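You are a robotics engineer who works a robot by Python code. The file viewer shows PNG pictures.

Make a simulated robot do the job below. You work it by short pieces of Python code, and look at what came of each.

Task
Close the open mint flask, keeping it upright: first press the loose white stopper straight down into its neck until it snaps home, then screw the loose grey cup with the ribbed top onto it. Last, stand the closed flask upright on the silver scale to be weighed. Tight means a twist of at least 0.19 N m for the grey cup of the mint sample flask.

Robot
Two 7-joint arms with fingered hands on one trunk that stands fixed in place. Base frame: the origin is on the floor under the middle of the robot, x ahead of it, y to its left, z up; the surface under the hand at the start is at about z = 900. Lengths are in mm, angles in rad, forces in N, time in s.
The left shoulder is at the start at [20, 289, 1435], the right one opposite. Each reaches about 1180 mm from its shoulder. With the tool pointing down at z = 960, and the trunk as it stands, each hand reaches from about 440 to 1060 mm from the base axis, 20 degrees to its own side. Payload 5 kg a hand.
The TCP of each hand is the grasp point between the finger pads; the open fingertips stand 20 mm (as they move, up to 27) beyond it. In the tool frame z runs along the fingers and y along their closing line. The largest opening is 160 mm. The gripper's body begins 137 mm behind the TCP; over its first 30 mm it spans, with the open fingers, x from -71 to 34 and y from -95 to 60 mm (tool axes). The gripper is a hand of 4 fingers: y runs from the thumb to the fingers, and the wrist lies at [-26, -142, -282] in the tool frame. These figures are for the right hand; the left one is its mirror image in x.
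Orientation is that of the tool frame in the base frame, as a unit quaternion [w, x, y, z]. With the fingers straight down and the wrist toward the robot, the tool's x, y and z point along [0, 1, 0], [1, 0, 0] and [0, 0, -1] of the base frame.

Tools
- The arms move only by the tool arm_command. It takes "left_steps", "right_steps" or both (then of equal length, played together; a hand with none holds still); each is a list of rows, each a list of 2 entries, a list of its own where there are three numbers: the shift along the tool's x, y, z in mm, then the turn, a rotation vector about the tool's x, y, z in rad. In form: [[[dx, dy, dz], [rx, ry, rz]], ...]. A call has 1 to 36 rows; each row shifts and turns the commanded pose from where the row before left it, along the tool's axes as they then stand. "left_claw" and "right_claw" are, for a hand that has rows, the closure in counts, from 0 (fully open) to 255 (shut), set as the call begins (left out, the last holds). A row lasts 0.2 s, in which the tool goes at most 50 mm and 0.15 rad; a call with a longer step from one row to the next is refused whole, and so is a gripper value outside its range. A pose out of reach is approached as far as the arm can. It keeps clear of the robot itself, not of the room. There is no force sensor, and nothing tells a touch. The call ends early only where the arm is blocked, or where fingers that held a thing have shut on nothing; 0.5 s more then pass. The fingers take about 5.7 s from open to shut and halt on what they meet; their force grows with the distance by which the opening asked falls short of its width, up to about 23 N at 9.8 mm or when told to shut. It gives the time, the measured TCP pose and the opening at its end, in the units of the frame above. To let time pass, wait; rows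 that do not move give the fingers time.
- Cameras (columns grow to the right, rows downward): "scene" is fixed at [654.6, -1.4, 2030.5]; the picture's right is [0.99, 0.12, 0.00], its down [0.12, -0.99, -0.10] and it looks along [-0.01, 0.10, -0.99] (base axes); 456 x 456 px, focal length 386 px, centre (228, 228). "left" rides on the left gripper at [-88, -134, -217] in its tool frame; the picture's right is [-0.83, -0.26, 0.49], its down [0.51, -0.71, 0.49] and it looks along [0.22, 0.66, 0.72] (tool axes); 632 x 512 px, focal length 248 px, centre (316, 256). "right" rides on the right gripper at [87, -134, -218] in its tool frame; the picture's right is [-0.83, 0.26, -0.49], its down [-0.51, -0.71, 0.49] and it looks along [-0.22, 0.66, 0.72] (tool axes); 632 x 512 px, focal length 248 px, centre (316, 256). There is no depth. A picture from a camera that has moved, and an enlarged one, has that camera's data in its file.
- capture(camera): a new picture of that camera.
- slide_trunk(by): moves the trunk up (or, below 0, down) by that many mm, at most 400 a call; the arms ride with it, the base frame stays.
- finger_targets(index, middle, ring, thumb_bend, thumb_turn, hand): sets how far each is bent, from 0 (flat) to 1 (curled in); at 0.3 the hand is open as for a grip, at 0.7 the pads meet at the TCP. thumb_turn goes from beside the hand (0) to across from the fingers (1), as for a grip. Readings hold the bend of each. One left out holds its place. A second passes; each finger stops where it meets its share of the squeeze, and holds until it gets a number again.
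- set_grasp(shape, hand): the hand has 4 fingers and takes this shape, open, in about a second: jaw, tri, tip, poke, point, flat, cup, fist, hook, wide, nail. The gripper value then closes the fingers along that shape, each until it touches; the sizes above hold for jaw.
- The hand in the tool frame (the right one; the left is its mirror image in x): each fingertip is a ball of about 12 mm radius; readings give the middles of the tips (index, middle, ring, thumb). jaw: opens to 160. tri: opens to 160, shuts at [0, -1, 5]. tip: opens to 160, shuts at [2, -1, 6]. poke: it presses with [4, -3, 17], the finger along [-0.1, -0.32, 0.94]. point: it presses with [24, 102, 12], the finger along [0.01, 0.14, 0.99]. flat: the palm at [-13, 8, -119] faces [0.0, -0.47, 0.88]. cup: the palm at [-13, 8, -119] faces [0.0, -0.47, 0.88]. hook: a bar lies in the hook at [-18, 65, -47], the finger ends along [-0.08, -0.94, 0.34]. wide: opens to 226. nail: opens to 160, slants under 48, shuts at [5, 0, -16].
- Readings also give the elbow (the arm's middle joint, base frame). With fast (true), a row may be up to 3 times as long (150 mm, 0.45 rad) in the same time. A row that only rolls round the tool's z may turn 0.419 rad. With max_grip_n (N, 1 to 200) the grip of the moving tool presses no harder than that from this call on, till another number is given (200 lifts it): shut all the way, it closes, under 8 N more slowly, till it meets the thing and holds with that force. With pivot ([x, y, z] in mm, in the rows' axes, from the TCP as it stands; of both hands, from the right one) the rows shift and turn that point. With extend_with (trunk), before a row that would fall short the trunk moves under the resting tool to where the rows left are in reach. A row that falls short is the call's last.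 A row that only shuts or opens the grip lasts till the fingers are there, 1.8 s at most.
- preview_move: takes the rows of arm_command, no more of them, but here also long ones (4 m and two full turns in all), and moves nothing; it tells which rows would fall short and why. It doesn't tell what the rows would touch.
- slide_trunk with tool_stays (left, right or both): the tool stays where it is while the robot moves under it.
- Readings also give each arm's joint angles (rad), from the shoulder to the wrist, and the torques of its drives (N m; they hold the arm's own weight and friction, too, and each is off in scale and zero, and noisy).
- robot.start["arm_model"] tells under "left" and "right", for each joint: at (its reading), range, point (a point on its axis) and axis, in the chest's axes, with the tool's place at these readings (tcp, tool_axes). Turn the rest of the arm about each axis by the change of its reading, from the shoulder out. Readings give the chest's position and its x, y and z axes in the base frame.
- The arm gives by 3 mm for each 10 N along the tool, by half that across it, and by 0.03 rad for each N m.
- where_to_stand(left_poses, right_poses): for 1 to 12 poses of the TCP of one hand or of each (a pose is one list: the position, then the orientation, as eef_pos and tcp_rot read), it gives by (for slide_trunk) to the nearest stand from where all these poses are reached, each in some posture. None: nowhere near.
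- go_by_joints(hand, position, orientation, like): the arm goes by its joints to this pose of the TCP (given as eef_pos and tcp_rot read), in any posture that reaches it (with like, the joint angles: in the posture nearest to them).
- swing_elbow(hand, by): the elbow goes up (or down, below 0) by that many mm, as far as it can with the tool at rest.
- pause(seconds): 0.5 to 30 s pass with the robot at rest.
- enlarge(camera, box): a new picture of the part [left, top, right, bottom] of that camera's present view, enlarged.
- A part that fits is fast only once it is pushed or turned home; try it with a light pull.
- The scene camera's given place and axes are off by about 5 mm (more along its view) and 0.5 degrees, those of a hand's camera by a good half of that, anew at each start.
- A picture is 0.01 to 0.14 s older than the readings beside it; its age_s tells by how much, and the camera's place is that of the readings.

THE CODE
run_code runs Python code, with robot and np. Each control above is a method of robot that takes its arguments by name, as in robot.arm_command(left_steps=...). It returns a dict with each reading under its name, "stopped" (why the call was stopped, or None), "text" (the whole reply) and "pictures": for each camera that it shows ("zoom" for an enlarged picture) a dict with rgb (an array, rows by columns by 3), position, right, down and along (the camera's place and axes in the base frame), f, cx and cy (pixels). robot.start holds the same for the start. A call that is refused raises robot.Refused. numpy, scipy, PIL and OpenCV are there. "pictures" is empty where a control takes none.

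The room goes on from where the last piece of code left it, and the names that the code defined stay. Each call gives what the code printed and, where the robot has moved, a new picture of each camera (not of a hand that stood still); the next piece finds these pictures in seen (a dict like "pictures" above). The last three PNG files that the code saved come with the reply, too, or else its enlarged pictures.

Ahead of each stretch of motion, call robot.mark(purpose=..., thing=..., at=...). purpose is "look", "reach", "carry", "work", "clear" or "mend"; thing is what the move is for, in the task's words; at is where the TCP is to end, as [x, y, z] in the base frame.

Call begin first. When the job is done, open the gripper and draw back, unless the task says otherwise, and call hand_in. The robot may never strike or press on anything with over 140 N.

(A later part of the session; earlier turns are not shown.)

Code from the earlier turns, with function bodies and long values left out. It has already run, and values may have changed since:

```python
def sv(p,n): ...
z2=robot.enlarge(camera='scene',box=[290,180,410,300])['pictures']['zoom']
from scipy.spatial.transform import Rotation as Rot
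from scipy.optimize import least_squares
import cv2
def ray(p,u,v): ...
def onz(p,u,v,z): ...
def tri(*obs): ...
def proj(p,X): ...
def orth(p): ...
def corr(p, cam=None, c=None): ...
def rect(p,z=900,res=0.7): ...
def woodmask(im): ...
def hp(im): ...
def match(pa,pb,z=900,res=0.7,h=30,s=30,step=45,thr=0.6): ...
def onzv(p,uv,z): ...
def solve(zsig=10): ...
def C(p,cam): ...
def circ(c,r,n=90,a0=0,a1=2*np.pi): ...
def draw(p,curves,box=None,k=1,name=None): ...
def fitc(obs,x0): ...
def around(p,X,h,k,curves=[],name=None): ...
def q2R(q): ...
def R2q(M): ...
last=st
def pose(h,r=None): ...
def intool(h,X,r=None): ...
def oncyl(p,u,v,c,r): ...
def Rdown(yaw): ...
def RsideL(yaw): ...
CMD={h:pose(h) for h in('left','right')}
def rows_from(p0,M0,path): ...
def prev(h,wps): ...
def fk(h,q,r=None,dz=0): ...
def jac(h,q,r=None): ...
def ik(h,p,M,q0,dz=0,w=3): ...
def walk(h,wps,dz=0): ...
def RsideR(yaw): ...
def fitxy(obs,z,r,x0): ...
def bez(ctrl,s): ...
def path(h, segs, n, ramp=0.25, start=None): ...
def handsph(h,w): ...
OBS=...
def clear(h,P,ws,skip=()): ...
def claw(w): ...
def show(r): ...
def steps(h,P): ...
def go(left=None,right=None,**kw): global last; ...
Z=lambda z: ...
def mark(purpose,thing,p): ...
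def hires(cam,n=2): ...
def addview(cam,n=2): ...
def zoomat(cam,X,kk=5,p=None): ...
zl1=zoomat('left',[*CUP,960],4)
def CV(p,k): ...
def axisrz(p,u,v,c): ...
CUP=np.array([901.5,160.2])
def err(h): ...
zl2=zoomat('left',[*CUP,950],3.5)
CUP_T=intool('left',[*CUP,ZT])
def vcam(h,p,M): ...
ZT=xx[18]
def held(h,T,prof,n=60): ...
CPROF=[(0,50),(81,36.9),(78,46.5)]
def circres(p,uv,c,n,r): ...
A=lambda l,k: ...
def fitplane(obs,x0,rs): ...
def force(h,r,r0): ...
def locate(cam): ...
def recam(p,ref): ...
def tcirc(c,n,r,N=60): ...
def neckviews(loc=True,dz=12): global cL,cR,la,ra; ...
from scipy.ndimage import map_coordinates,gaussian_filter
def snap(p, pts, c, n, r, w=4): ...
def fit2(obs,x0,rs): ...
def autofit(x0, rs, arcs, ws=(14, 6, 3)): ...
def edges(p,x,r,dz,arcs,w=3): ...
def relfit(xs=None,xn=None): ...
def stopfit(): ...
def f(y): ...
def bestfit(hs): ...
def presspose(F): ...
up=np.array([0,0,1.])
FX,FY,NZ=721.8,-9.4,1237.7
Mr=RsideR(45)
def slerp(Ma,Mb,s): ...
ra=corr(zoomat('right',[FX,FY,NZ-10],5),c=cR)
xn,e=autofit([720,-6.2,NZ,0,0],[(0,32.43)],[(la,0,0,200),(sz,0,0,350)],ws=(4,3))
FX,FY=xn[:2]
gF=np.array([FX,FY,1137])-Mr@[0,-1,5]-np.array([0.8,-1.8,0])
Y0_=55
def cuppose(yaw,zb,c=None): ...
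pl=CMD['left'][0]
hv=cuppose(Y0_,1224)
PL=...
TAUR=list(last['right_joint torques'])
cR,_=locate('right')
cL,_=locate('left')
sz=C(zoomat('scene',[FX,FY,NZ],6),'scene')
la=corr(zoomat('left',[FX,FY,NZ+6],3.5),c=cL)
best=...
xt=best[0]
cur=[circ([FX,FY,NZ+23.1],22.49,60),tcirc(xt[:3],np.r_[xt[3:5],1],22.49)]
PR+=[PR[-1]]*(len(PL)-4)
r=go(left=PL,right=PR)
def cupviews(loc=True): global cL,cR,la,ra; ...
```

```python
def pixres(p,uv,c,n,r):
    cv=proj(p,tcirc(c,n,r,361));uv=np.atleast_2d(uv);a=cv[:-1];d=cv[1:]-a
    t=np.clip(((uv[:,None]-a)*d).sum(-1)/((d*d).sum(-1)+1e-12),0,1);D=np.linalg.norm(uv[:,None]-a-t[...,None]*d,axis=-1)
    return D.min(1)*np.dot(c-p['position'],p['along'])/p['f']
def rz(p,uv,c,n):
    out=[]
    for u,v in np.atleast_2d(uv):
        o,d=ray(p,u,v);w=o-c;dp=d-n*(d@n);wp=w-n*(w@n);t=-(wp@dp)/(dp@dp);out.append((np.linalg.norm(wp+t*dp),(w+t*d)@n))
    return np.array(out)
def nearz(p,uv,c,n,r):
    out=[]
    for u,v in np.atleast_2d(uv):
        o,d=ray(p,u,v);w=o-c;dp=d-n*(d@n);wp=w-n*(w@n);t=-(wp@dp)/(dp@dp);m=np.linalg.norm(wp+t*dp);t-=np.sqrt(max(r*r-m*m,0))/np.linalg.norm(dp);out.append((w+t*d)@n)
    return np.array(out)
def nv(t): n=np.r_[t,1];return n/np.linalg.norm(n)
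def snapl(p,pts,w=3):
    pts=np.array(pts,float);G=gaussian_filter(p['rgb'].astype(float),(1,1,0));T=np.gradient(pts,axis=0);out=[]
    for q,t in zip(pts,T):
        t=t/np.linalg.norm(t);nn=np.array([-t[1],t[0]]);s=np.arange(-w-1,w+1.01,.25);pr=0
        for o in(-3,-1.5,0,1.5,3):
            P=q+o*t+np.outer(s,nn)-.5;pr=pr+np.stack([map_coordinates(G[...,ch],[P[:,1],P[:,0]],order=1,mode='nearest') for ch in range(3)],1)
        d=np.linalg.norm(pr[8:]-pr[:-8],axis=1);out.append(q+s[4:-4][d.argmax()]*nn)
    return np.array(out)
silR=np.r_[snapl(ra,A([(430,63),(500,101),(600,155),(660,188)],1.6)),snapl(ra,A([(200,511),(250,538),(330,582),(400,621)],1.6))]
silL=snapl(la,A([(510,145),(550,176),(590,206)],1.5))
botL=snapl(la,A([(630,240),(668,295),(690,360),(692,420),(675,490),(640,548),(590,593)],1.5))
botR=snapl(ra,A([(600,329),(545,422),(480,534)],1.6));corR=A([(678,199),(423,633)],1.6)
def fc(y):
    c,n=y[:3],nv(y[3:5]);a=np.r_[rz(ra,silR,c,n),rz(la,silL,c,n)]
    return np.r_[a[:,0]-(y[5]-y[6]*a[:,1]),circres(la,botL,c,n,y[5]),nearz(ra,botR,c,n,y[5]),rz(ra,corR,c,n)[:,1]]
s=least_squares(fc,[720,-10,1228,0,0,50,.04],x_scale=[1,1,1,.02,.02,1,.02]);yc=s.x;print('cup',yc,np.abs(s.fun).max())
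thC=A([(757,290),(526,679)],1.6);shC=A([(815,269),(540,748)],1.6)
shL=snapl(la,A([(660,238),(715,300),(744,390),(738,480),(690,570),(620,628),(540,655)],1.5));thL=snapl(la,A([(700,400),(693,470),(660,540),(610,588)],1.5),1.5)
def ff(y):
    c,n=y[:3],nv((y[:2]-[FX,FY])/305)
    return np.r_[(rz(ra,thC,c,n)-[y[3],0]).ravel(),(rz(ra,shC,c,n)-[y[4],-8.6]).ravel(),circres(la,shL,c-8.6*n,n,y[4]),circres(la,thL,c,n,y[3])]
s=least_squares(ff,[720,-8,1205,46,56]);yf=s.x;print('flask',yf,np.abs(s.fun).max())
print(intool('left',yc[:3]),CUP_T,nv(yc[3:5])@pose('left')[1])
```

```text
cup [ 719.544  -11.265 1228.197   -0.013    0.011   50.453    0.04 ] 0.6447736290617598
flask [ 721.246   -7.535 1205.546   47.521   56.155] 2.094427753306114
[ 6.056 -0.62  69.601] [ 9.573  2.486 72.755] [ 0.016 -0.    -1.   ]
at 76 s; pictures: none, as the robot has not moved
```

```python
def ff(y):
    c,n=y[:3],nv((y[:2]-[FX,FY])/305)
    return np.r_[(rz(ra,thC,c,n)-[46.1,0]).ravel(),(rz(ra,shC,c,n)-[y[3],-8.6]).ravel(),circres(la,shL,c-8.6*n,n,y[3])]
s=least_squares(ff,[720,-8,1205,56]);yf=s.x;print('flask',yf,s.fun)
print(circres(la,thL,yf[:3]-[0,0,4],up,46.3),circres(la,thL,yf[:3]-[0,0,6.5],up,45.7))
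s=least_squares(lambda y:fc(np.r_[y[:5],50,y[5]]),[720,-10,1228,0,0,.04],x_scale=[1,1,1,.02,.02,.02]);print('cup r50',s.x,s.fun)
# cup radius from the views of it on the table
print(autofit([*CUP,ZT,0,0],[(0,50)],[(CV(zl1,3),0,130,260),(C(z2,'scene'),0,150,250)],ws=(4,3)))
for p_,arc in((CV(zl1,3),(130,260)),(CV(zl2,5),(130,250)),(C(z2,'scene'),(140,260))):
    E=onzv(p_,edges(p_,np.r_[CUP,ZT,0,0],50,0,[arc],4),ZT)[:,:2]
    s=least_squares(lambda y:np.linalg.norm(E-y[:2],axis=1)-y[2],[*CUP,50],loss='cauchy',f_scale=.2);print(s.x)
```

```text
flask [ 721.412   -7.086 1205.644   56.406] [ 0.727 -0.276 -0.081 -0.245  0.633  0.387 -0.189 -0.545  1.728 -1.385 -0.611  0.082  0.049 -1.558  1.253]
[0.089 0.753 1.395 1.691] [-0.056  0.439  1.082  1.538]
cup r50 [ 719.575  -11.512 1228.121   -0.013    0.014    0.03 ] [-0.203  0.022  0.451  0.595 -0.083  0.118  0.574  0.92  -0.277 -0.066  0.172  0.188  0.012  0.9   -0.008 -0.084 -0.047 -0.059  0.005  0.117  0.117
 -0.154  0.034]
(array([901.023, 159.593, 900.173,   0.016,   0.05 ]), np.float64(0.07123188110220013))
[902.019 160.159  50.648]
[901.195 159.906  51.032]
[902.631 161.045  51.584]
at 76 s; pictures: none, as the robot has not moved
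```

```python
lb=corr(zoomat('left',[FX+35,FY-25,1200],4.5),c=cL)
q=dict(lb);q['rgb']=np.clip((lb['rgb'].astype(float)-70)*1.9,0,255).astype(np.uint8)
c=np.array([721.4,-7.3,1205.5])
draw(q,[circ(c,46.1,120),circ(c-Z(8.6),56.1,120),circ(c-Z(19),61.2,120)],[150,0,500,512],2.6,'a.png');
```

```text
at 76 s; pictures: a.png
```

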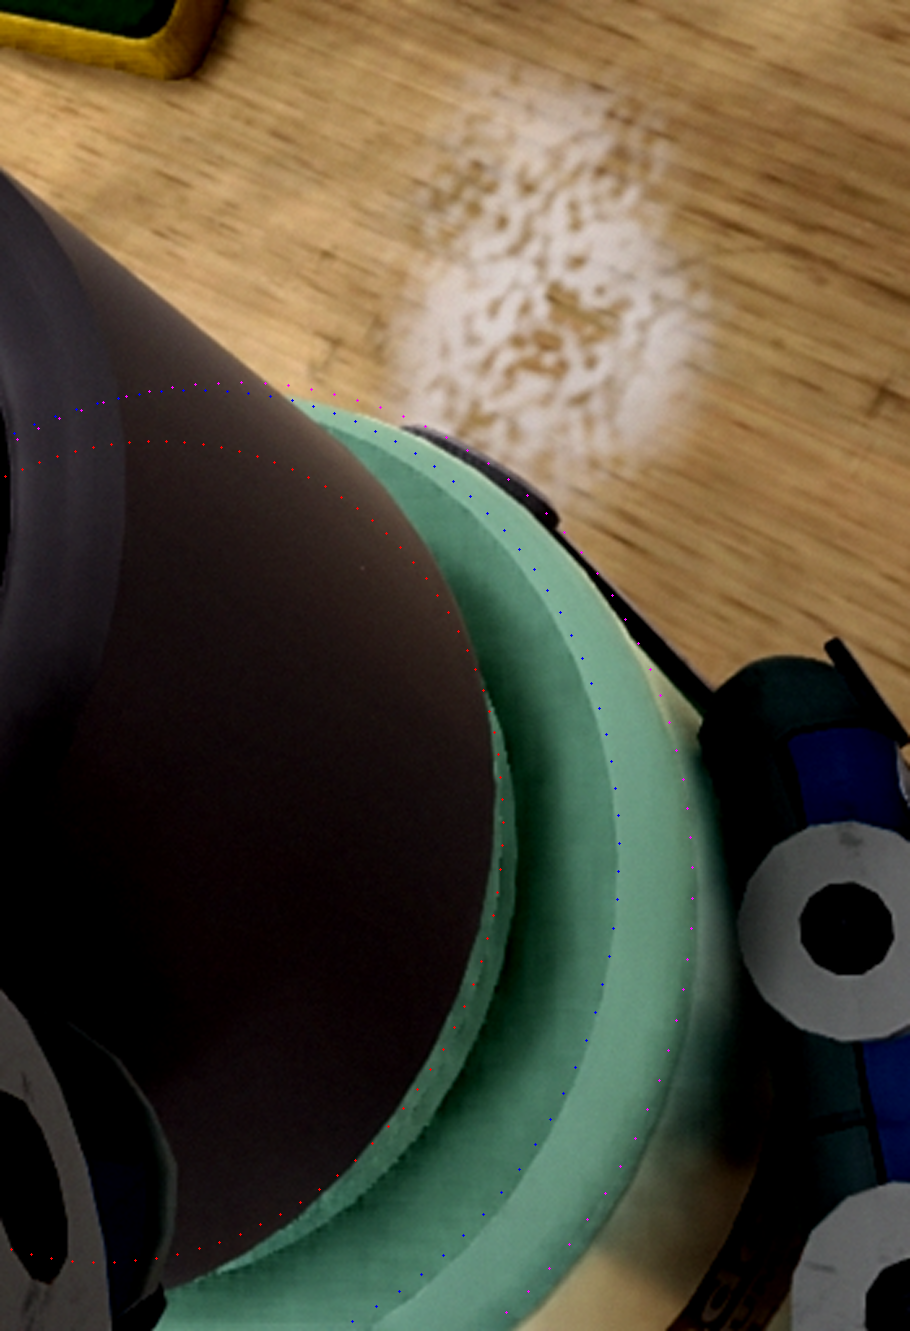

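```python
shL=snapl(lb,A([(370,437),(470,503),(545,597),(597,710),(618,850),(603,1000),(550,1135),(470,1243),(390,1313)],2.6)+[150,0],1.5)
def ff(y):
    c,n=y[:3],nv((y[:2]-[FX,FY])/305)
    return np.r_[(rz(ra,thC,c,n)-[46.3,0]).ravel(),(rz(ra,shC,c,n)-[56.3,-8.6]).ravel(),circres(lb,shL,c-8.6*n,n,y[3])]
s=least_squares(ff,[720,-8,1205,56]);yf=s.x;print('flask',yf,s.fun)
pm,Mm=pose('left');nc=nv(yc[3:5]);nf=nv((yf[:2]-[FX,FY])/305)
# cup's rim centre and axis in the COMMANDED tool frame
CB=(yc[:3]-CMD['left'][0])@CMD['left'][1];CN=nc@CMD['left'][1];CBm=intool('left',yc[:3]);print(CB,CN)
D=Rot.from_rotvec(np.cross(nc,nf)).as_matrix();MC=D@CMD['left'][1]
AX=yf[:2].copy()
t=np.r_[AX,1210]-MC@CB;print(t,CMD['left'][0])
PL=path('left',[[(t+Z(8),MC),(t,MC)]],4,.35)
TAUL=list(last['left_joint torques'])
mark('carry','grey cup onto the mint flask',t)
go(left=PL);print(force('left',last,TAUL))
def cupviews(loc=True):
    global ra,la,cR,cL
    if loc: cR,_=locate('right');cL,_=locate('left')
    ra=corr(zoomat('right',[FX,FY,1225],3),c=cR);la=corr(zoomat('left',[FX,FY,1205],3.5),c=cL)
    p,M=pose('left');c=np.r_[AX,1205.5]
    cur=[circ(c,46.2,60),circ(c-Z(8.6),56.1,60),tcirc(p+M@CBm,M@CN,50.45)]
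    draw(ra,cur,k=1.6,name='a.png');draw(la,cur,k=1.5,name='b.png');print('cup rim by readings',p+M@CBm,AX)
cupviews()
```

```text
flask [ 719.95    -7.807 1205.655   56.159] [-0.125 -0.087 -0.198 -0.159  0.045  0.651 -0.067 -0.397 -0.031  0.149 -0.134 -0.098  0.011  0.047  0.008  0.053 -0.005]
[ 6.517 -1.968 68.558] [ 0.017  0.002 -1.   ]
[ 727.376  -11.125 1278.413] [ 726.011  -13.391 1296.755]
t 77.1 stopped None
left [ 726.   -12.2 1279.8] err [-1.4 -1.1  1.4] [ 0. -5. -1.] w 82.7 tips [[-10.1, 52.1, 6.8], [19.2, 55.4, 6.8], [47.9, 47.1, 0.0], [-1.3, -56.7, 5.0]] 
   q [2.393, -0.298, 0.607, 1.285, -0.922, -1.292, 1.967] tau [50.55, 26.84, 5.3, -14.48, -2.82, -0.86, -0.48]
right [ 714.9   -6.5 1137.7] err [ 1.6 -1.2  0.7] [ 1. -3.  1.] w 117.7 tips [[10.2, 73.5, 9.6], [-19.3, 70.9, 6.1], [-47.8, 70.8, 0.0], [0.3, -65.9, 5.6]] 
   q [1.593, 0.258, 0.696, 1.97, -0.297, 1.693, 0.792] tau [40.47, 1.72, 15.57, -1.88, -3.29, 3.42, -0.4]
chest [11.9, -2.1, 1434.1]
[-5.024 -4.055  2.489]
right 64 [-1.091  0.294  1.425] [ 2.528  0.973 -1.615]
left 209 [ 0.653  0.78  -1.035] [-0.557  0.766 -0.59 ]
cup rim by readings [ 720.05    -8.011 1210.314] [719.95   -7.807]
at 77 s; pictures: scene, left, a.png, b.png
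```

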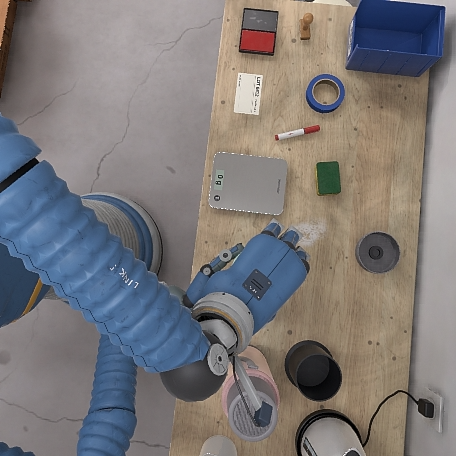

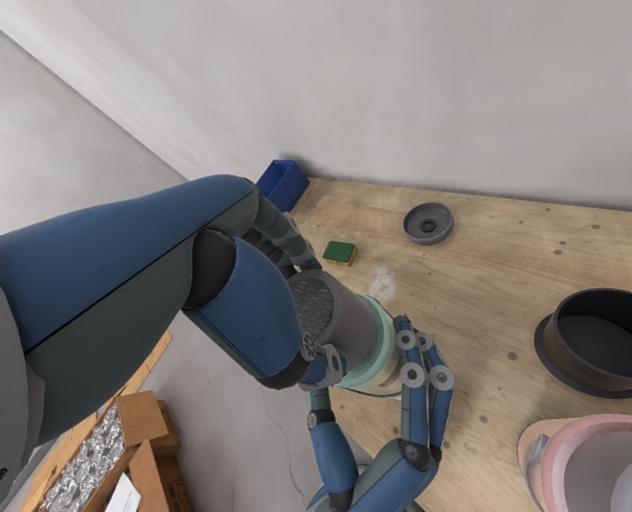

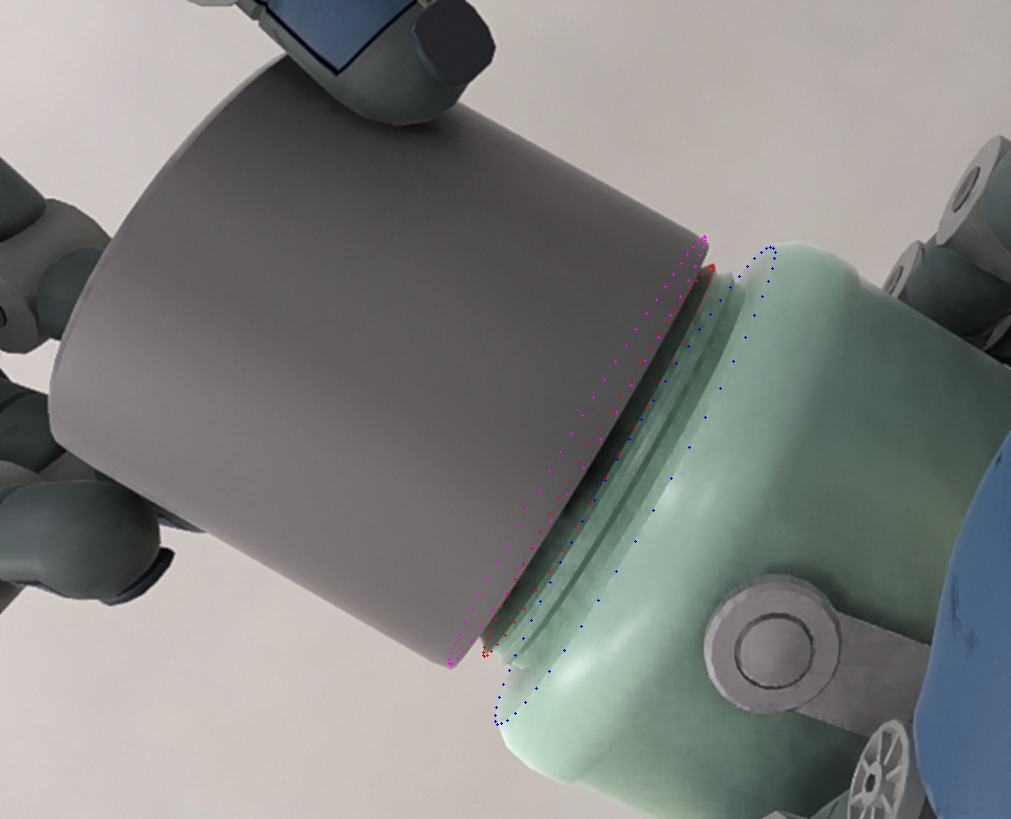

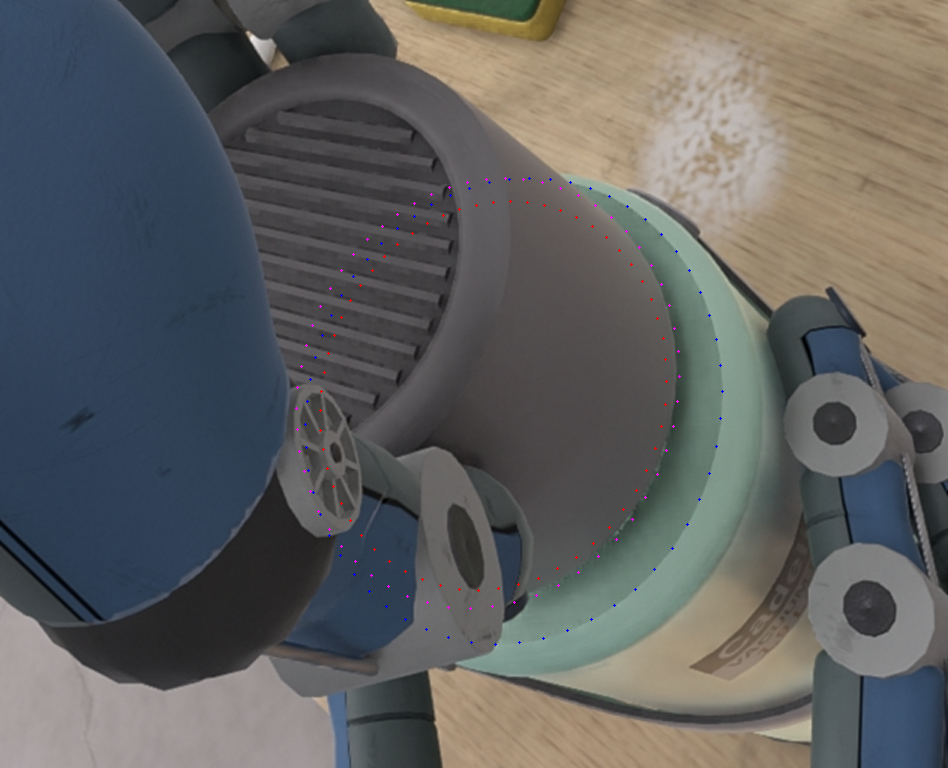

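```python
TAUL=list(last['left_joint torques'])
t=CMD['left'][0]+[0.2,-0.8,-9]
PL=path('left',[[(t+Z(6),MC),(t,MC)]],4,.3)
mark('carry','set the grey cup on the thread',t)
go(left=PL);print(force('left',last,TAUL))
cupviews()
```

```text
t 78.2 stopped None
left [ 725.2  -12.2 1272.8] err [-2.4 -0.3  3.4] [-2. -4.  1.] w 82.7 tips [[-9.7, 52.3, 7.1], [19.2, 55.4, 6.8], [47.9, 47.1, 0.0], [-1.3, -56.7, 5.0]] 
   q [2.349, -0.251, 0.681, 1.29, -1.014, -1.335, 2.014] tau [50.95, 23.48, 7.23, -13.43, -2.69, -1.07, -0.33]
right [ 715.    -6.5 1137.9] err [ 1.7 -1.2  0.9] [ 1. -3.  1.] w 117.7 tips [[10.2, 73.5, 9.6], [-19.3, 70.9, 6.1], [-48.1, 71.9, 0.0], [0.3, -65.9, 5.6]] 
   q [1.593, 0.258, 0.698, 1.97, -0.295, 1.691, 0.794] tau [41.2, 2.89, 15.71, -0.64, -3.22, 3.35, -0.57]
chest [11.8, -2.1, 1433.9]
[-3.968 -2.766  0.848]
right 64 [-0.929  0.287  1.54 ] [ 2.448  0.675 -1.573]
left 211 [ 0.329 -0.492  0.044] [-1.301 -0.293 -1.547]
cup rim by readings [ 719.201   -8.154 1203.309] [719.95   -7.807]
at 78 s; pictures: scene, left, a.png, b.png
```

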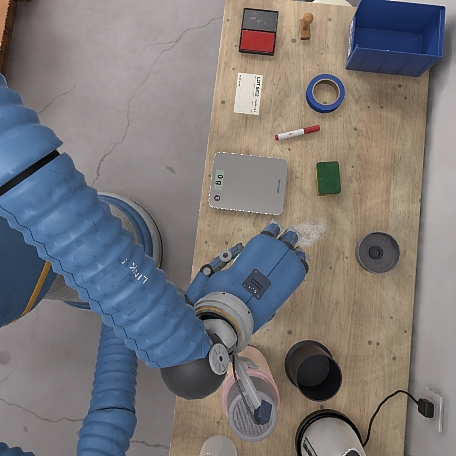

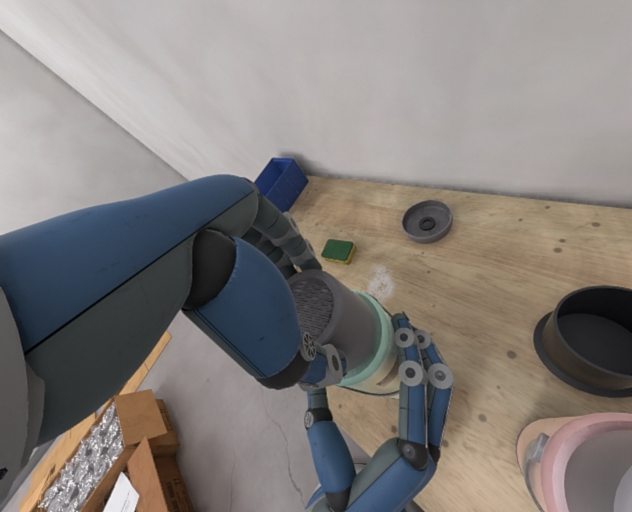

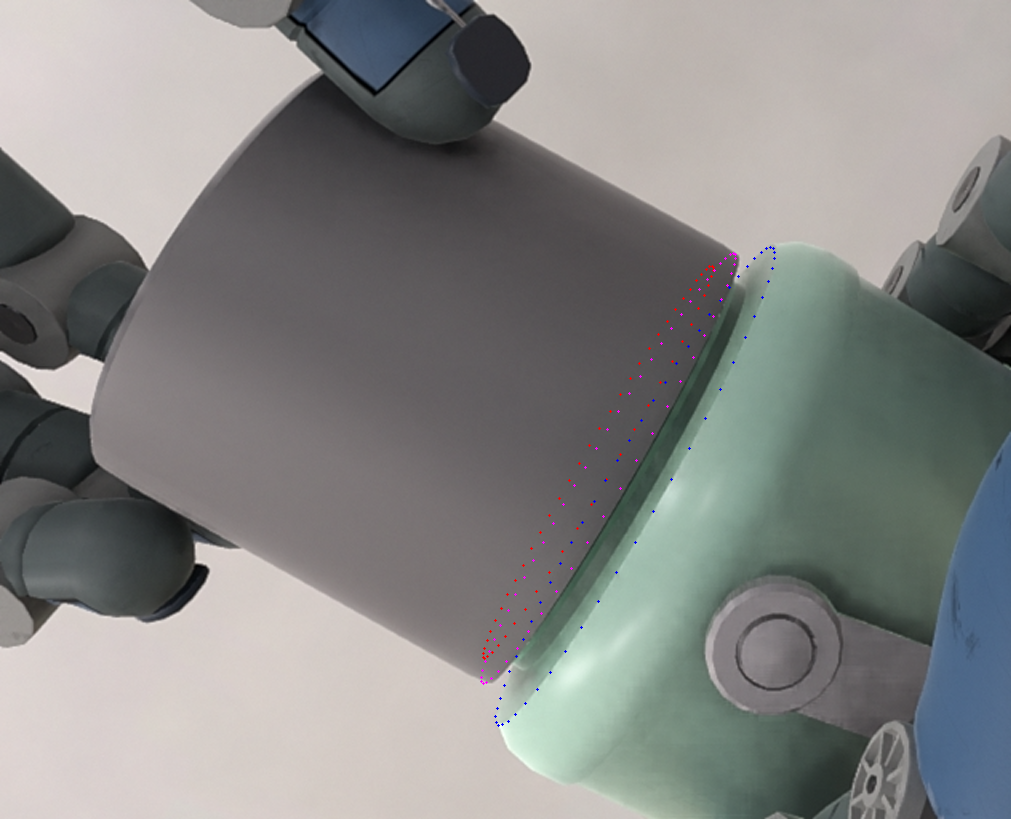

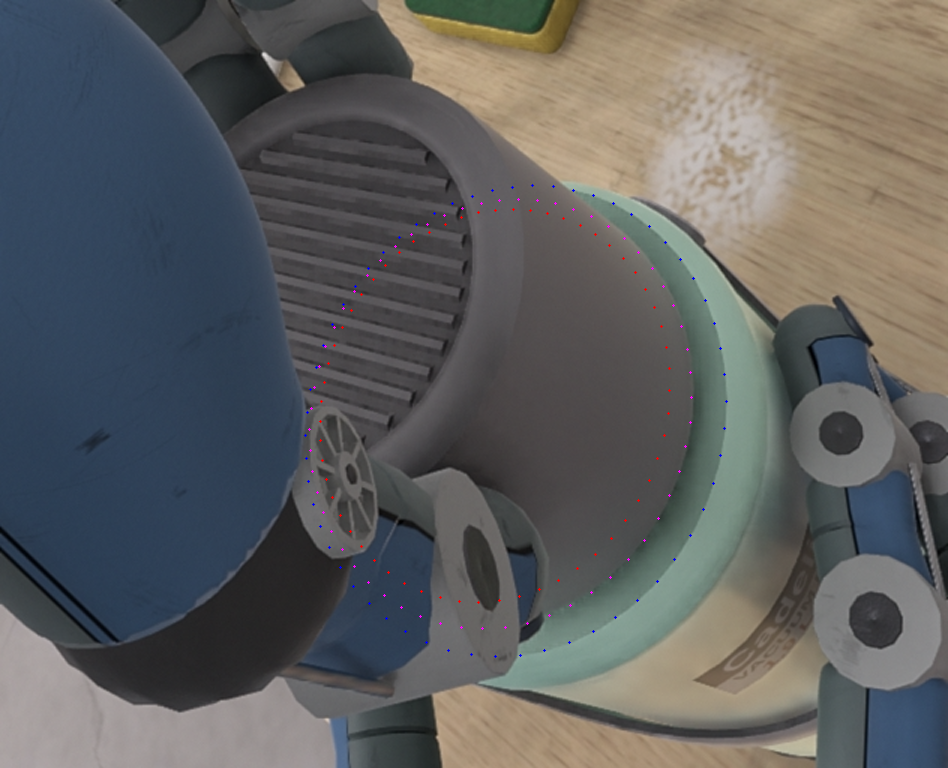

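```python
def rimz(p=None,z0=1201):
    # height of the cup's rim from the right camera, at its two sides
    p=p or corr(zoomat('right',[*AX,1202],5),c=cR);G=gaussian_filter(p['rgb'].astype(float),(.7,.7,0));out=[]
    d=AX-p['position'][:2];a0=np.arctan2(-d[1],-d[0]);zs=np.arange(1210,1194,-.05)
    for a in (-60,-40,-20,0,20,40,60):
        sig=0
        for da in (-3,-1.5,0,1.5,3):
            an=a0+np.radians(a+da);uv=proj(p,np.c_[np.tile(AX+50.3*np.array([np.cos(an),np.sin(an)]),(len(zs),1)),zs])-.5
            c=[map_coordinates(G[...,ch],[uv[:,1],uv[:,0]],order=1) for ch in (0,1)];sig=sig+(c[1]-c[0])/(c[1]+c[0])/5
        out.append(zs[np.argmax(sig>0.02)])
    return np.array(out),p
print('rim',rimz()[0])
P0,M0=CMD['left'];E0=np.array([-1.8,-0.7,0]);B0=P0+M0@CBm+E0;print(B0)
def turnpose(deg,press=2.5,pitch=4):
    M=Rot.from_rotvec(-np.radians(deg)*nf).as_matrix()@M0;s=min(deg/90,1)
    B=np.r_[B0[:2]*(1-s)+AX*s,B0[2]-press-pitch*deg/360]
    return (B-M@CBm-(E0*(1-s)+np.array([-0.5,0.5,0])*s),M)
def ease(n,ramp=.2):
    t=(np.arange(n)+.5)/n;v=np.minimum(1,np.minimum(t,1-t)/ramp);return np.cumsum(v)/v.sum()
PL=[turnpose(0,1.3),turnpose(0)]+[turnpose(90*s) for s in ease(13,.15)]
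print(steps('left',PL))
mark('work','screw the grey cup onto the mint flask',PL[-1][0])
r=go(left=PL);print(r.get("left joints allow a turn about the tool's z of"))
cupviews();print('rim',rimz()[0])
```

```text
rim [1198.9  1202.35 1202.25 1202.25 1202.2  1202.2  1198.75]
[ 719.487   -8.449 1199.956]
(np.float64(1.3), np.float64(0.142))
t 81.9 stopped None
left [ 715.6  -15.5 1270.5] err [-1.2 -0.5  4.6] [ 2. -4.  3.] w 82.8 tips [[-9.8, 51.3, 7.4], [18.6, 53.5, 7.2], [47.9, 47.1, 0.0], [-1.8, -57.7, 5.7]] 
   q [2.276, 0.297, 0.895, 1.677, -1.34, -0.611, 0.679] tau [45.69, 8.28, 21.21, -10.3, -1.24, 2.15, -0.74]
right [ 715.    -6.2 1137.8] err [ 1.7 -0.9  0.8] [-0. -6. -5.] w 117.6 tips [[10.2, 73.5, 9.6], [-19.3, 70.9, 6.1], [-48.1, 71.9, 0.0], [0.3, -65.9, 5.6]] 
   q [1.592, 0.258, 0.696, 1.967, -0.295, 1.693, 0.794] tau [40.61, 1.44, 15.14, 0.13, -3.46, 3.04, -0.7]
chest [10.0, -1.2, 1433.4]
[1.745, -2.443]
right 63 [-0.081  0.098  0.794] [ 3.251 -1.069 -2.292]
left 138 [ 0.509  0.593 -1.002] [-0.188 -0.552 -1.563]
cup rim by readings [ 719.518   -8.727 1201.073] [719.95   -7.807]
rim [1198.55 1201.1  1201.15 1201.25 1201.25 1201.1  1198.05]
at 82 s; pictures: scene, left, a.png, b.png
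```

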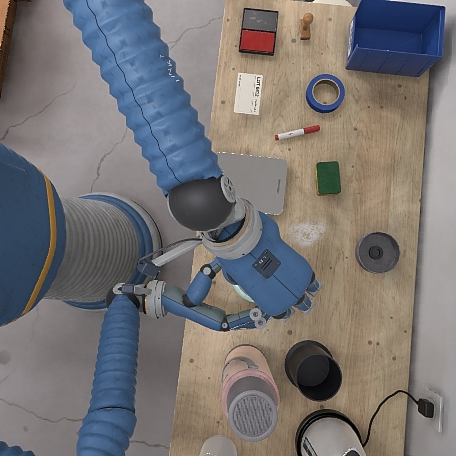

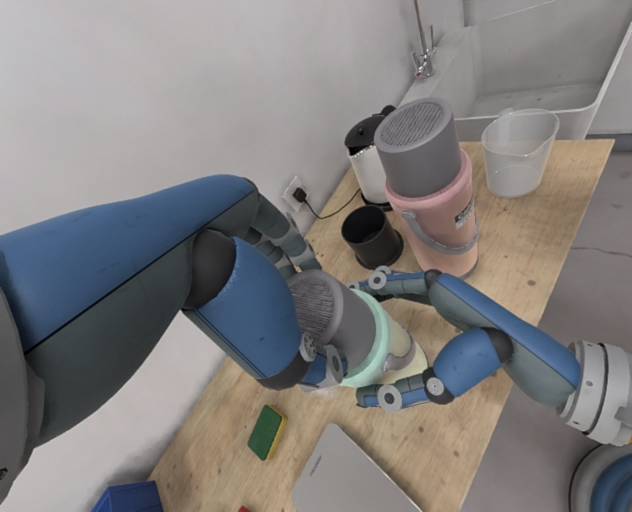

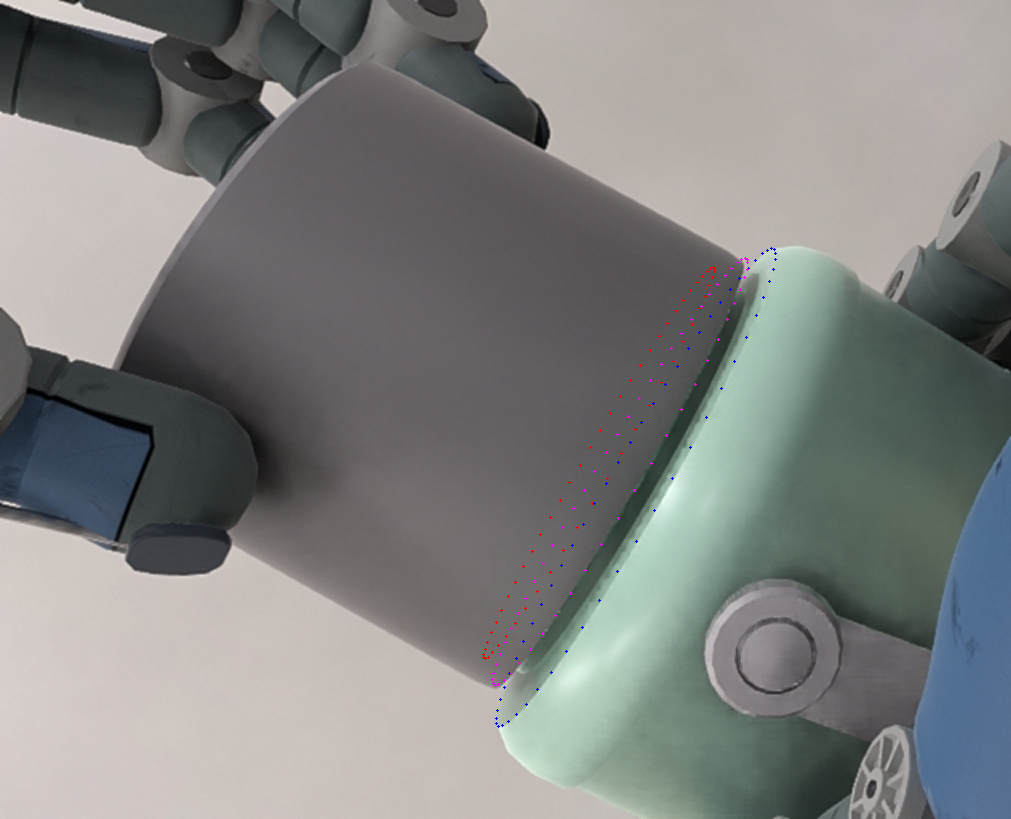

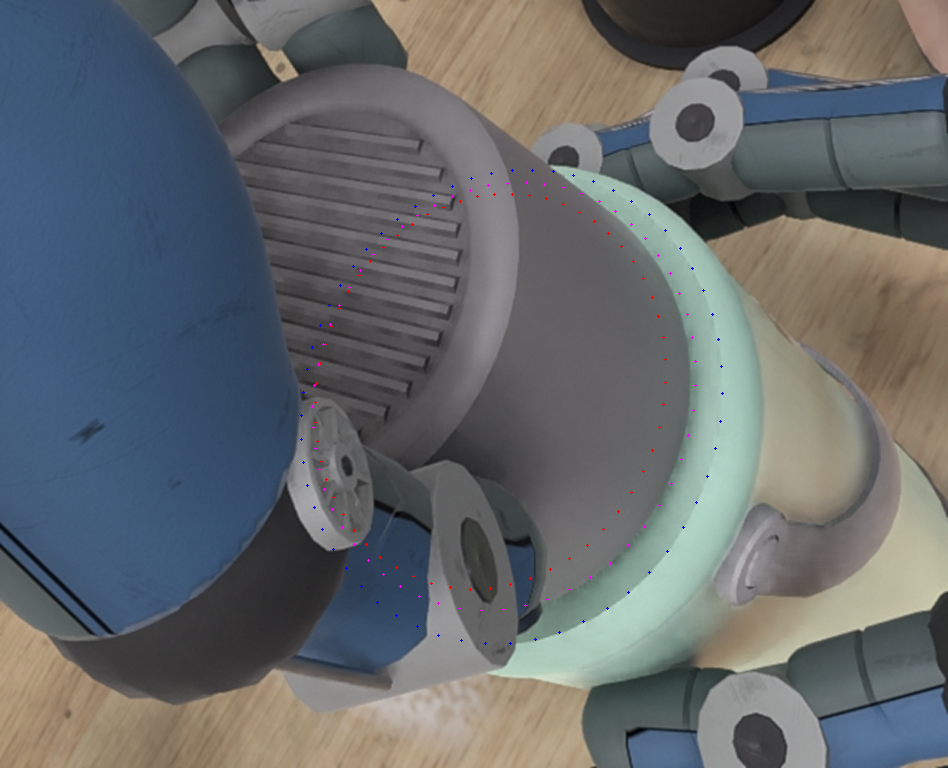

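```python
PL=[turnpose(90+92*s) for s in ease(13,.15)]
print(steps('left',PL));r=robot.preview_move(left_steps=rows_from(*CMD['left'],PL));print(r['text'])
if 'every row is in reach' in r['text']:
    mark('work','screw the grey cup onto the mint flask',PL[-1][0])
    r=go(left=PL);print(r.get("left joints allow a turn about the tool's z of"))
    cupviews();print('rim',rimz()[0])
def ribangle(p,ztop,ctr=None):
    # direction of the ribs in the base frame (deg, mod 180)
    d=p['position'][:2]-AX;d/=np.linalg.norm(d);c=AX if ctr is None else ctr
    gx=np.arange(-34,34,.25);Gx,Gy=np.meshgrid(gx,gx);P=np.stack([c[0]+Gx,c[1]+Gy,0*Gx+ztop],-1);uv=(proj(p,P)-.5).astype(np.float32)
    im=cv2.remap(p['rgb'],uv[...,0],uv[...,1],cv2.INTER_LINEAR).astype(float);ok=(np.hypot(Gx,Gy)<31)&(np.abs(im[...,2]-im[...,0])<0.12*im[...,0])
    ok=cv2.erode(ok.astype(np.uint8),np.ones((13,13)))>0;gq=im.mean(-1);gq=(gq-gaussian_filter(gq,8))[ok];X,Y=Gx[ok],Gy[ok]
    def sc(a,per): return abs((gq*np.exp(2j*np.pi*(-X*np.sin(a)+Y*np.cos(a))/per)).sum())
    b=max(((sc(np.radians(a),per),a,per) for a in range(0,180,3) for per in (4.4,4.8,5.2)))
    b=max(((sc(np.radians(a),per),a,per) for a in np.arange(b[1]-3,b[1]+3,.1) for per in np.arange(b[2]-.3,b[2]+.3,.1)))
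    return round(b[1],1),round(b[2],2),round(b[0]/ok.sum(),2)
print(ribangle(la,1281))
```

```text
(np.float64(1.1), np.float64(0.145))
every row is in reach
left fingertips at the last pose, as now bent (base frame): [[674.0, -40.0, 1259.0], [696.0, -59.0, 1259.0], [723.0, -71.0, 1266.0], [746.0, 43.0, 1261.0]]
t 85.3 stopped None
left [ 712.3   -4.8 1269.5] err [-2.2  0.   4.5] [-2.  3.  3.] w 82.8 tips [[-9.8, 51.3, 7.4], [18.6, 53.5, 7.2], [47.9, 47.1, 0.0], [-1.5, -57.6, 4.6]] 
   q [1.759, 0.152, 1.492, 0.815, -0.757, -1.618, -1.511] tau [57.56, 4.83, 21.74, -4.08, 1.29, 1.38, -0.88]
right [ 715.4   -6.1 1137.8] err [ 2.1 -0.8  0.8] [-0. -6. -5.] w 117.5 tips [[10.2, 73.5, 9.6], [-19.3, 70.9, 6.1], [-48.1, 71.9, 0.0], [0.3, -65.9, 5.6]] 
   q [1.593, 0.258, 0.698, 1.97, -0.295, 1.695, 0.792] tau [41.08, 0.94, 15.94, 0.03, -3.54, 2.93, -0.57]
chest [13.2, -0.4, 1433.7]
[0.349, -4.189]
right 63 [-0.07   0.235  0.848] [ 3.404 -1.243 -2.336]
left 94 [ 0.876 -0.037 -0.84 ] [-1.276 -0.338 -0.816]
cup rim by readings [ 718.09    -8.418 1199.968] [719.95   -7.807]
rim [1198.5  1200.   1200.   1200.15 1199.95 1199.8  1197.9 ]
(np.float64(104.8), np.float64(5.0), np.float64(4.35))
at 85 s; pictures: scene, left, a.png, b.png
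```

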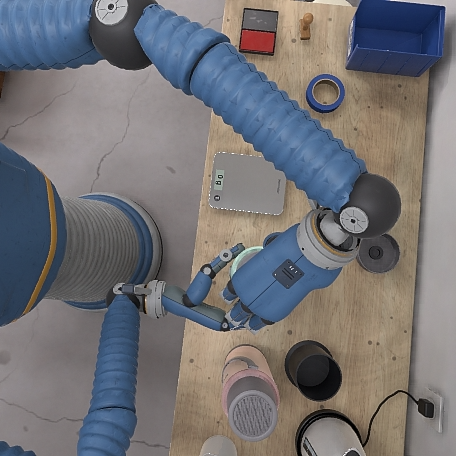

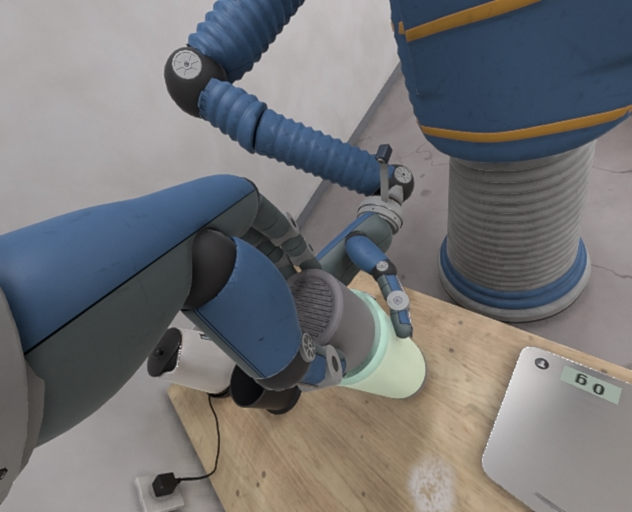

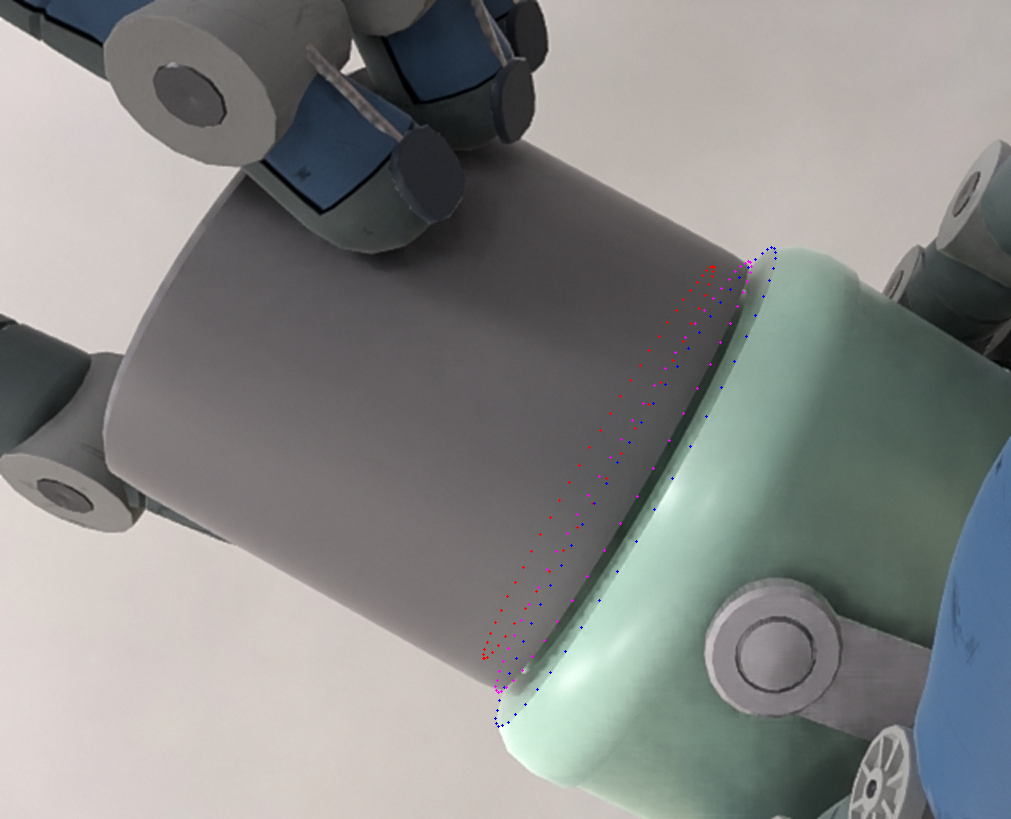

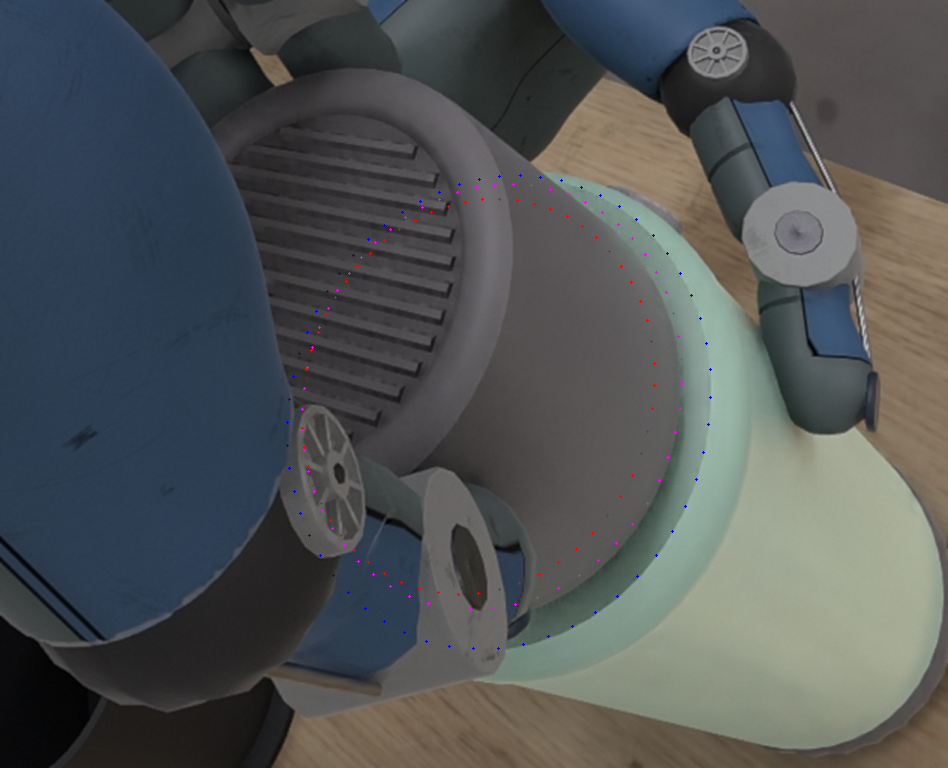

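```python
def backpose(deg):
    p,M=turnpose(deg,0,0);return (p-Z(1.5),M)
PL=[turnpose(182,1),backpose(182),backpose(182)]+[backpose(182*(1-s)) for s in ease(25,.1)]
print(steps('left',PL));r=robot.preview_move(left_steps=rows_from(*CMD['left'],PL));print(r['text'])
if 'every row is in reach' in r['text']:
    mark('reach','grey cup, new grip for the next half turn',PL[-1][0])
    r=go(left=PL,left_claw=claw(110))
    if r['stopped'] is None:
        print(intool('left',[*AX,1265]))
        r=go(left=[CMD['left']],left_claw=255,max_grip_n=9)
    cupviews();print('rim',rimz()[0],ribangle(la,1281))
```

```text
(np.float64(1.5), np.float64(0.141))
every row is in reach
left fingertips at the last pose, as now bent (base frame): [[764.0, 25.0, 1262.0], [741.0, 43.0, 1263.0], [713.0, 54.0, 1270.0], [693.0, -60.0, 1263.0]]
t 91.6 stopped None
left [ 724.5  -12.1 1268.4] err [-3.1 -0.2  0.5] [2. 1. 1.] w 110.1 tips [[-11.3, 66.7, 6.8], [19.3, 66.9, 6.5], [48.2, 68.5, -0.5], [0.3, -69.4, 4.6]] 
   q [2.354, -0.267, 0.66, 1.29, -0.991, -1.323, 2.004] tau [51.13, 23.87, 5.52, -13.95, -2.71, -0.9, -0.61]
right [ 714.8   -6.  1137.7] err [ 1.5 -0.7  0.7] [ 0. -8. -2.] w 117.3 tips [[10.2, 73.5, 9.6], [-19.3, 70.9, 6.1], [-47.9, 71.6, 0.5], [0.3, -65.9, 5.6]] 
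   q [1.592, 0.257, 0.696, 1.967, -0.298, 1.695, 0.792] tau [41.06, 2.57, 15.57, -0.41, -3.37, 3.21, -0.45]
chest [11.8, -2.0, 1434.9]
[6.107 0.891 3.55 ]
t 93.5 stopped None
left [ 724.6  -12.2 1268.2] err [-3.  -0.3  0.3] [ 1.  3. -3.] w 85.1 tips [[-10.1, 54.0, 6.1], [19.7, 56.4, 5.6], [47.5, 50.5, -0.4], [0.5, -57.8, 5.0]] 
   q [2.354, -0.267, 0.66, 1.29, -0.991, -1.321, 2.004] tau [51.55, 25.54, 6.57, -13.89, -2.79, -0.86, -0.5]
right [ 714.8   -6.1 1137.8] err [ 1.5 -0.8  0.8] [-1. -5. -2.] w 116.8 tips [[10.3, 73.1, 8.4], [-19.3, 70.9, 6.1], [-47.9, 71.6, 0.5], [0.3, -65.9, 5.6]] 
   q [1.592, 0.257, 0.696, 1.969, -0.298, 1.695, 0.792] tau [40.91, 2.24, 15.09, -0.48, -3.26, 3.08, -0.59]
chest [11.8, -2.1, 1434.9]
right 64 [-0.017  0.218  1.524] [ 1.166 -0.009 -1.627]
left 211 [ 1.246  0.235 -0.661] [-0.647  1.08  -0.791]
cup rim by readings [ 718.087   -7.961 1198.767] [719.95   -7.807]
rim [1198.75 1200.3  1200.3  1200.4  1200.35 1200.2  1198.35] (np.float64(104.3), np.float64(5.0), np.float64(4.97))
at 94 s; pictures: scene, left, a.png, b.png
```

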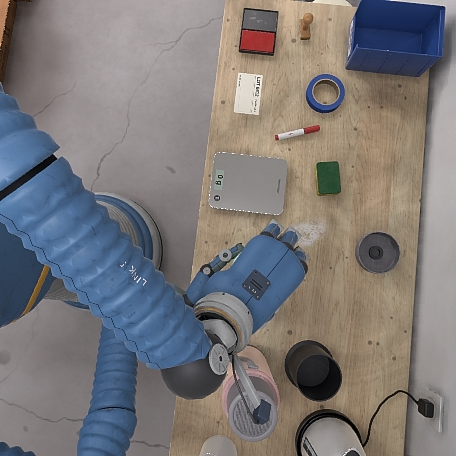

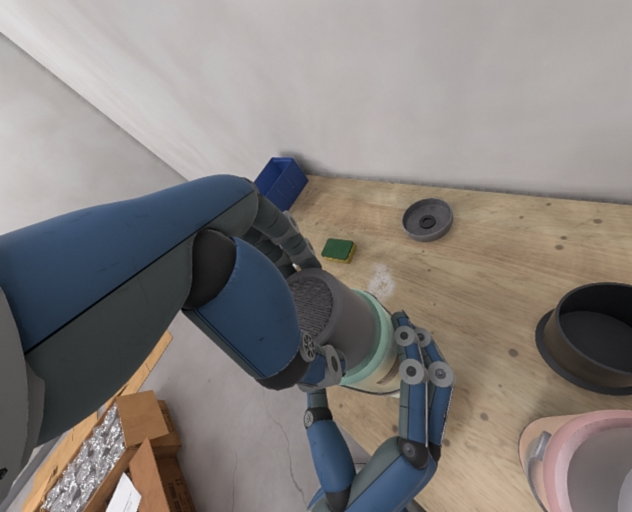

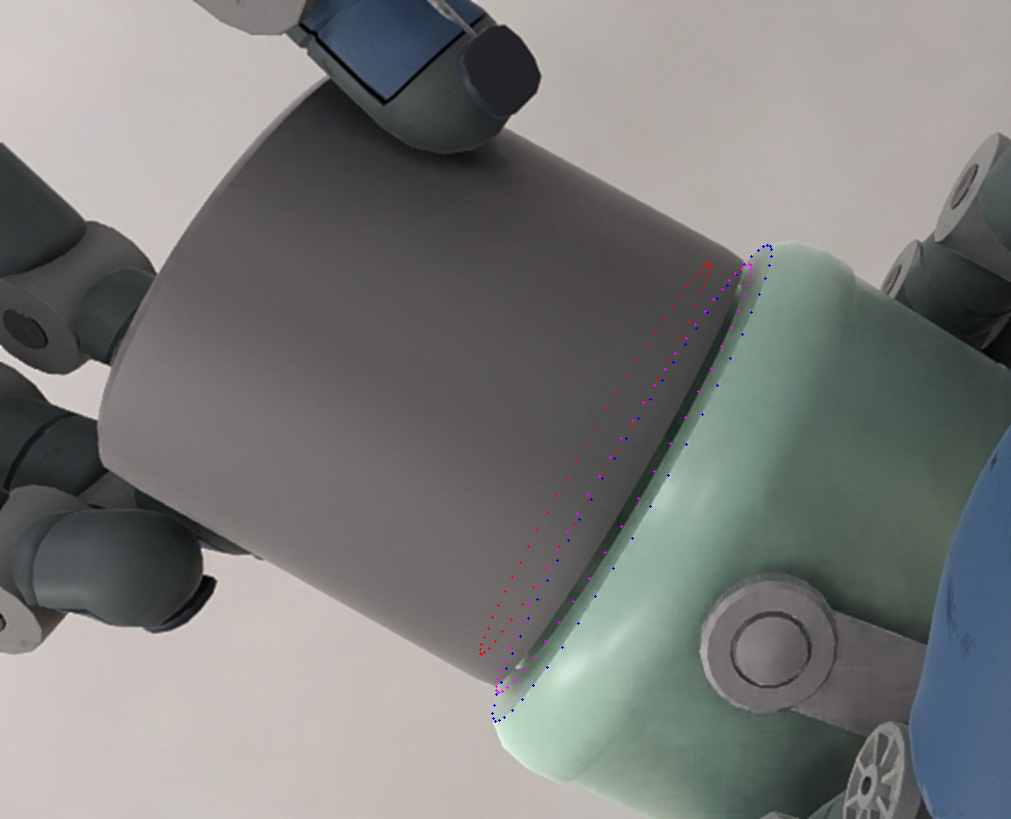

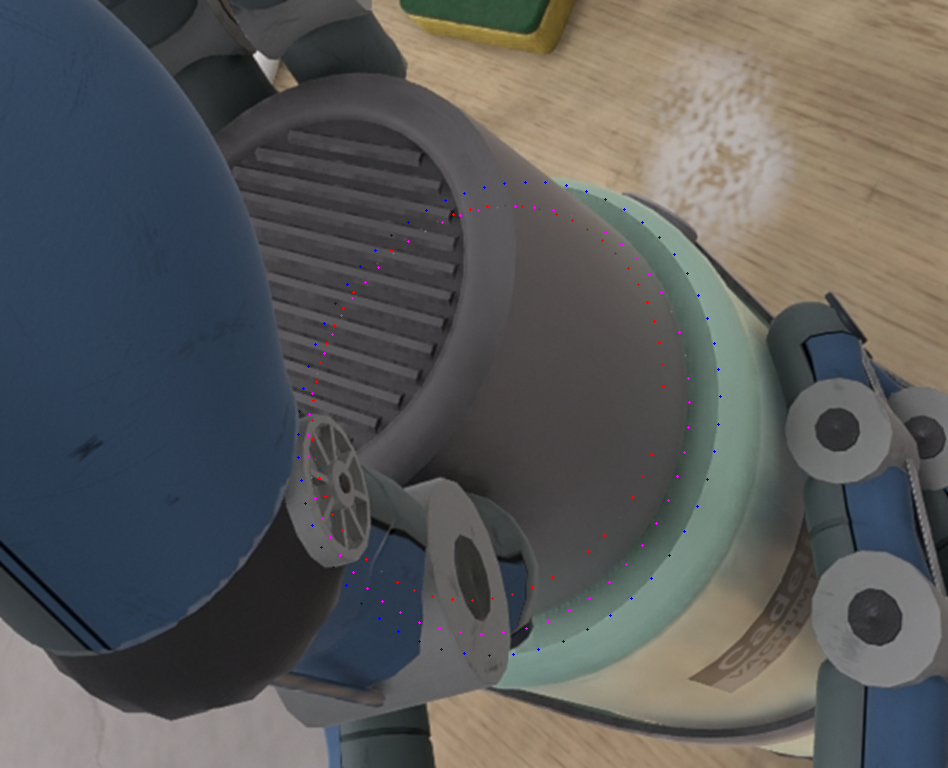

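```python
def wrench(h,tau0,pt):
    q=last[h+'_joint angles'];_,_,pts,axs=fk(h,q);J=np.vstack([np.cross(axs,pt-pts).T/1000,axs.T]);sg=np.array([.7,.7,.7,.5,.12,.12,.08])
    dt=np.array(last[h+'_joint torques'])-tau0;return np.linalg.lstsq(J.T/sg[:,None],dt/sg,rcond=None)[0]
TAUR=np.array([41.0,2.4,15.3,-0.45,-3.31,3.15,-0.52])
def tp2(deg): return turnpose(deg,3.0,4.4)
DEG=0
def turnto(d,n):
    global DEG
    PL=[tp2(DEG+(d-DEG)*s) for s in ease(n,.15)]
    mark('work','screw the grey cup tight',PL[-1][0])
    r=go(left=PL);DEG=d
    cupviews();a=ribangle(la,1280)
    print('rim',rimz()[0],'ribs',a,'cup turned',round((104.3-a[0])%180,1),'hand',d,'right wrench',wrench('right',TAUR,np.r_[AX,1265]))
turnto(100,15)
```

```text
t 97.1 stopped None
left [ 713.3  -14.8 1267. ] err [-2.5 -0.6  1.8] [-1. -1.  3.] w 84.8 tips [[-11.1, 52.6, 5.4], [20.0, 54.9, 6.3], [48.0, 49.8, -0.4], [-0.6, -58.0, 5.0]] 
   q [2.196, 0.365, 0.979, 1.648, -1.251, -0.63, 0.38] tau [52.52, 6.56, 26.62, -9.8, -0.61, 3.46, -0.43]
right [ 714.5   -6.1 1137.9] err [ 1.2 -0.8  0.9] [ 2. -4. -2.] w 120.4 tips [[11.7, 72.8, 9.5], [-19.3, 70.9, 6.1], [-47.9, 71.6, 0.5], [0.3, -65.9, 5.6]] 
   q [1.592, 0.26, 0.696, 1.97, -0.297, 1.695, 0.796] tau [40.1, 1.7, 16.96, -1.82, -3.55, 2.89, -0.81]
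chest [10.1, 0.4, 1434.0]
right 65 [0.004 0.311 1.49 ] [ 1.208 -0.043 -1.739]
left 105 [-0.305  0.176 -0.161] [-0.849  0.546  0.509]
cup rim by readings [ 718.018   -8.945 1197.539] [719.95   -7.807]
rim [1198.25 1199.15 1199.2  1199.65 1199.5  1199.3  1198.9 ] ribs (np.float64(5.5), np.float64(5.1), np.float64(3.25)) cup turned 98.8 hand 100 right wrench [ 3.293  4.766 -3.226  0.764 -1.547 -0.821]
at 97 s; pictures: scene, right, left, a.png, b.png
```

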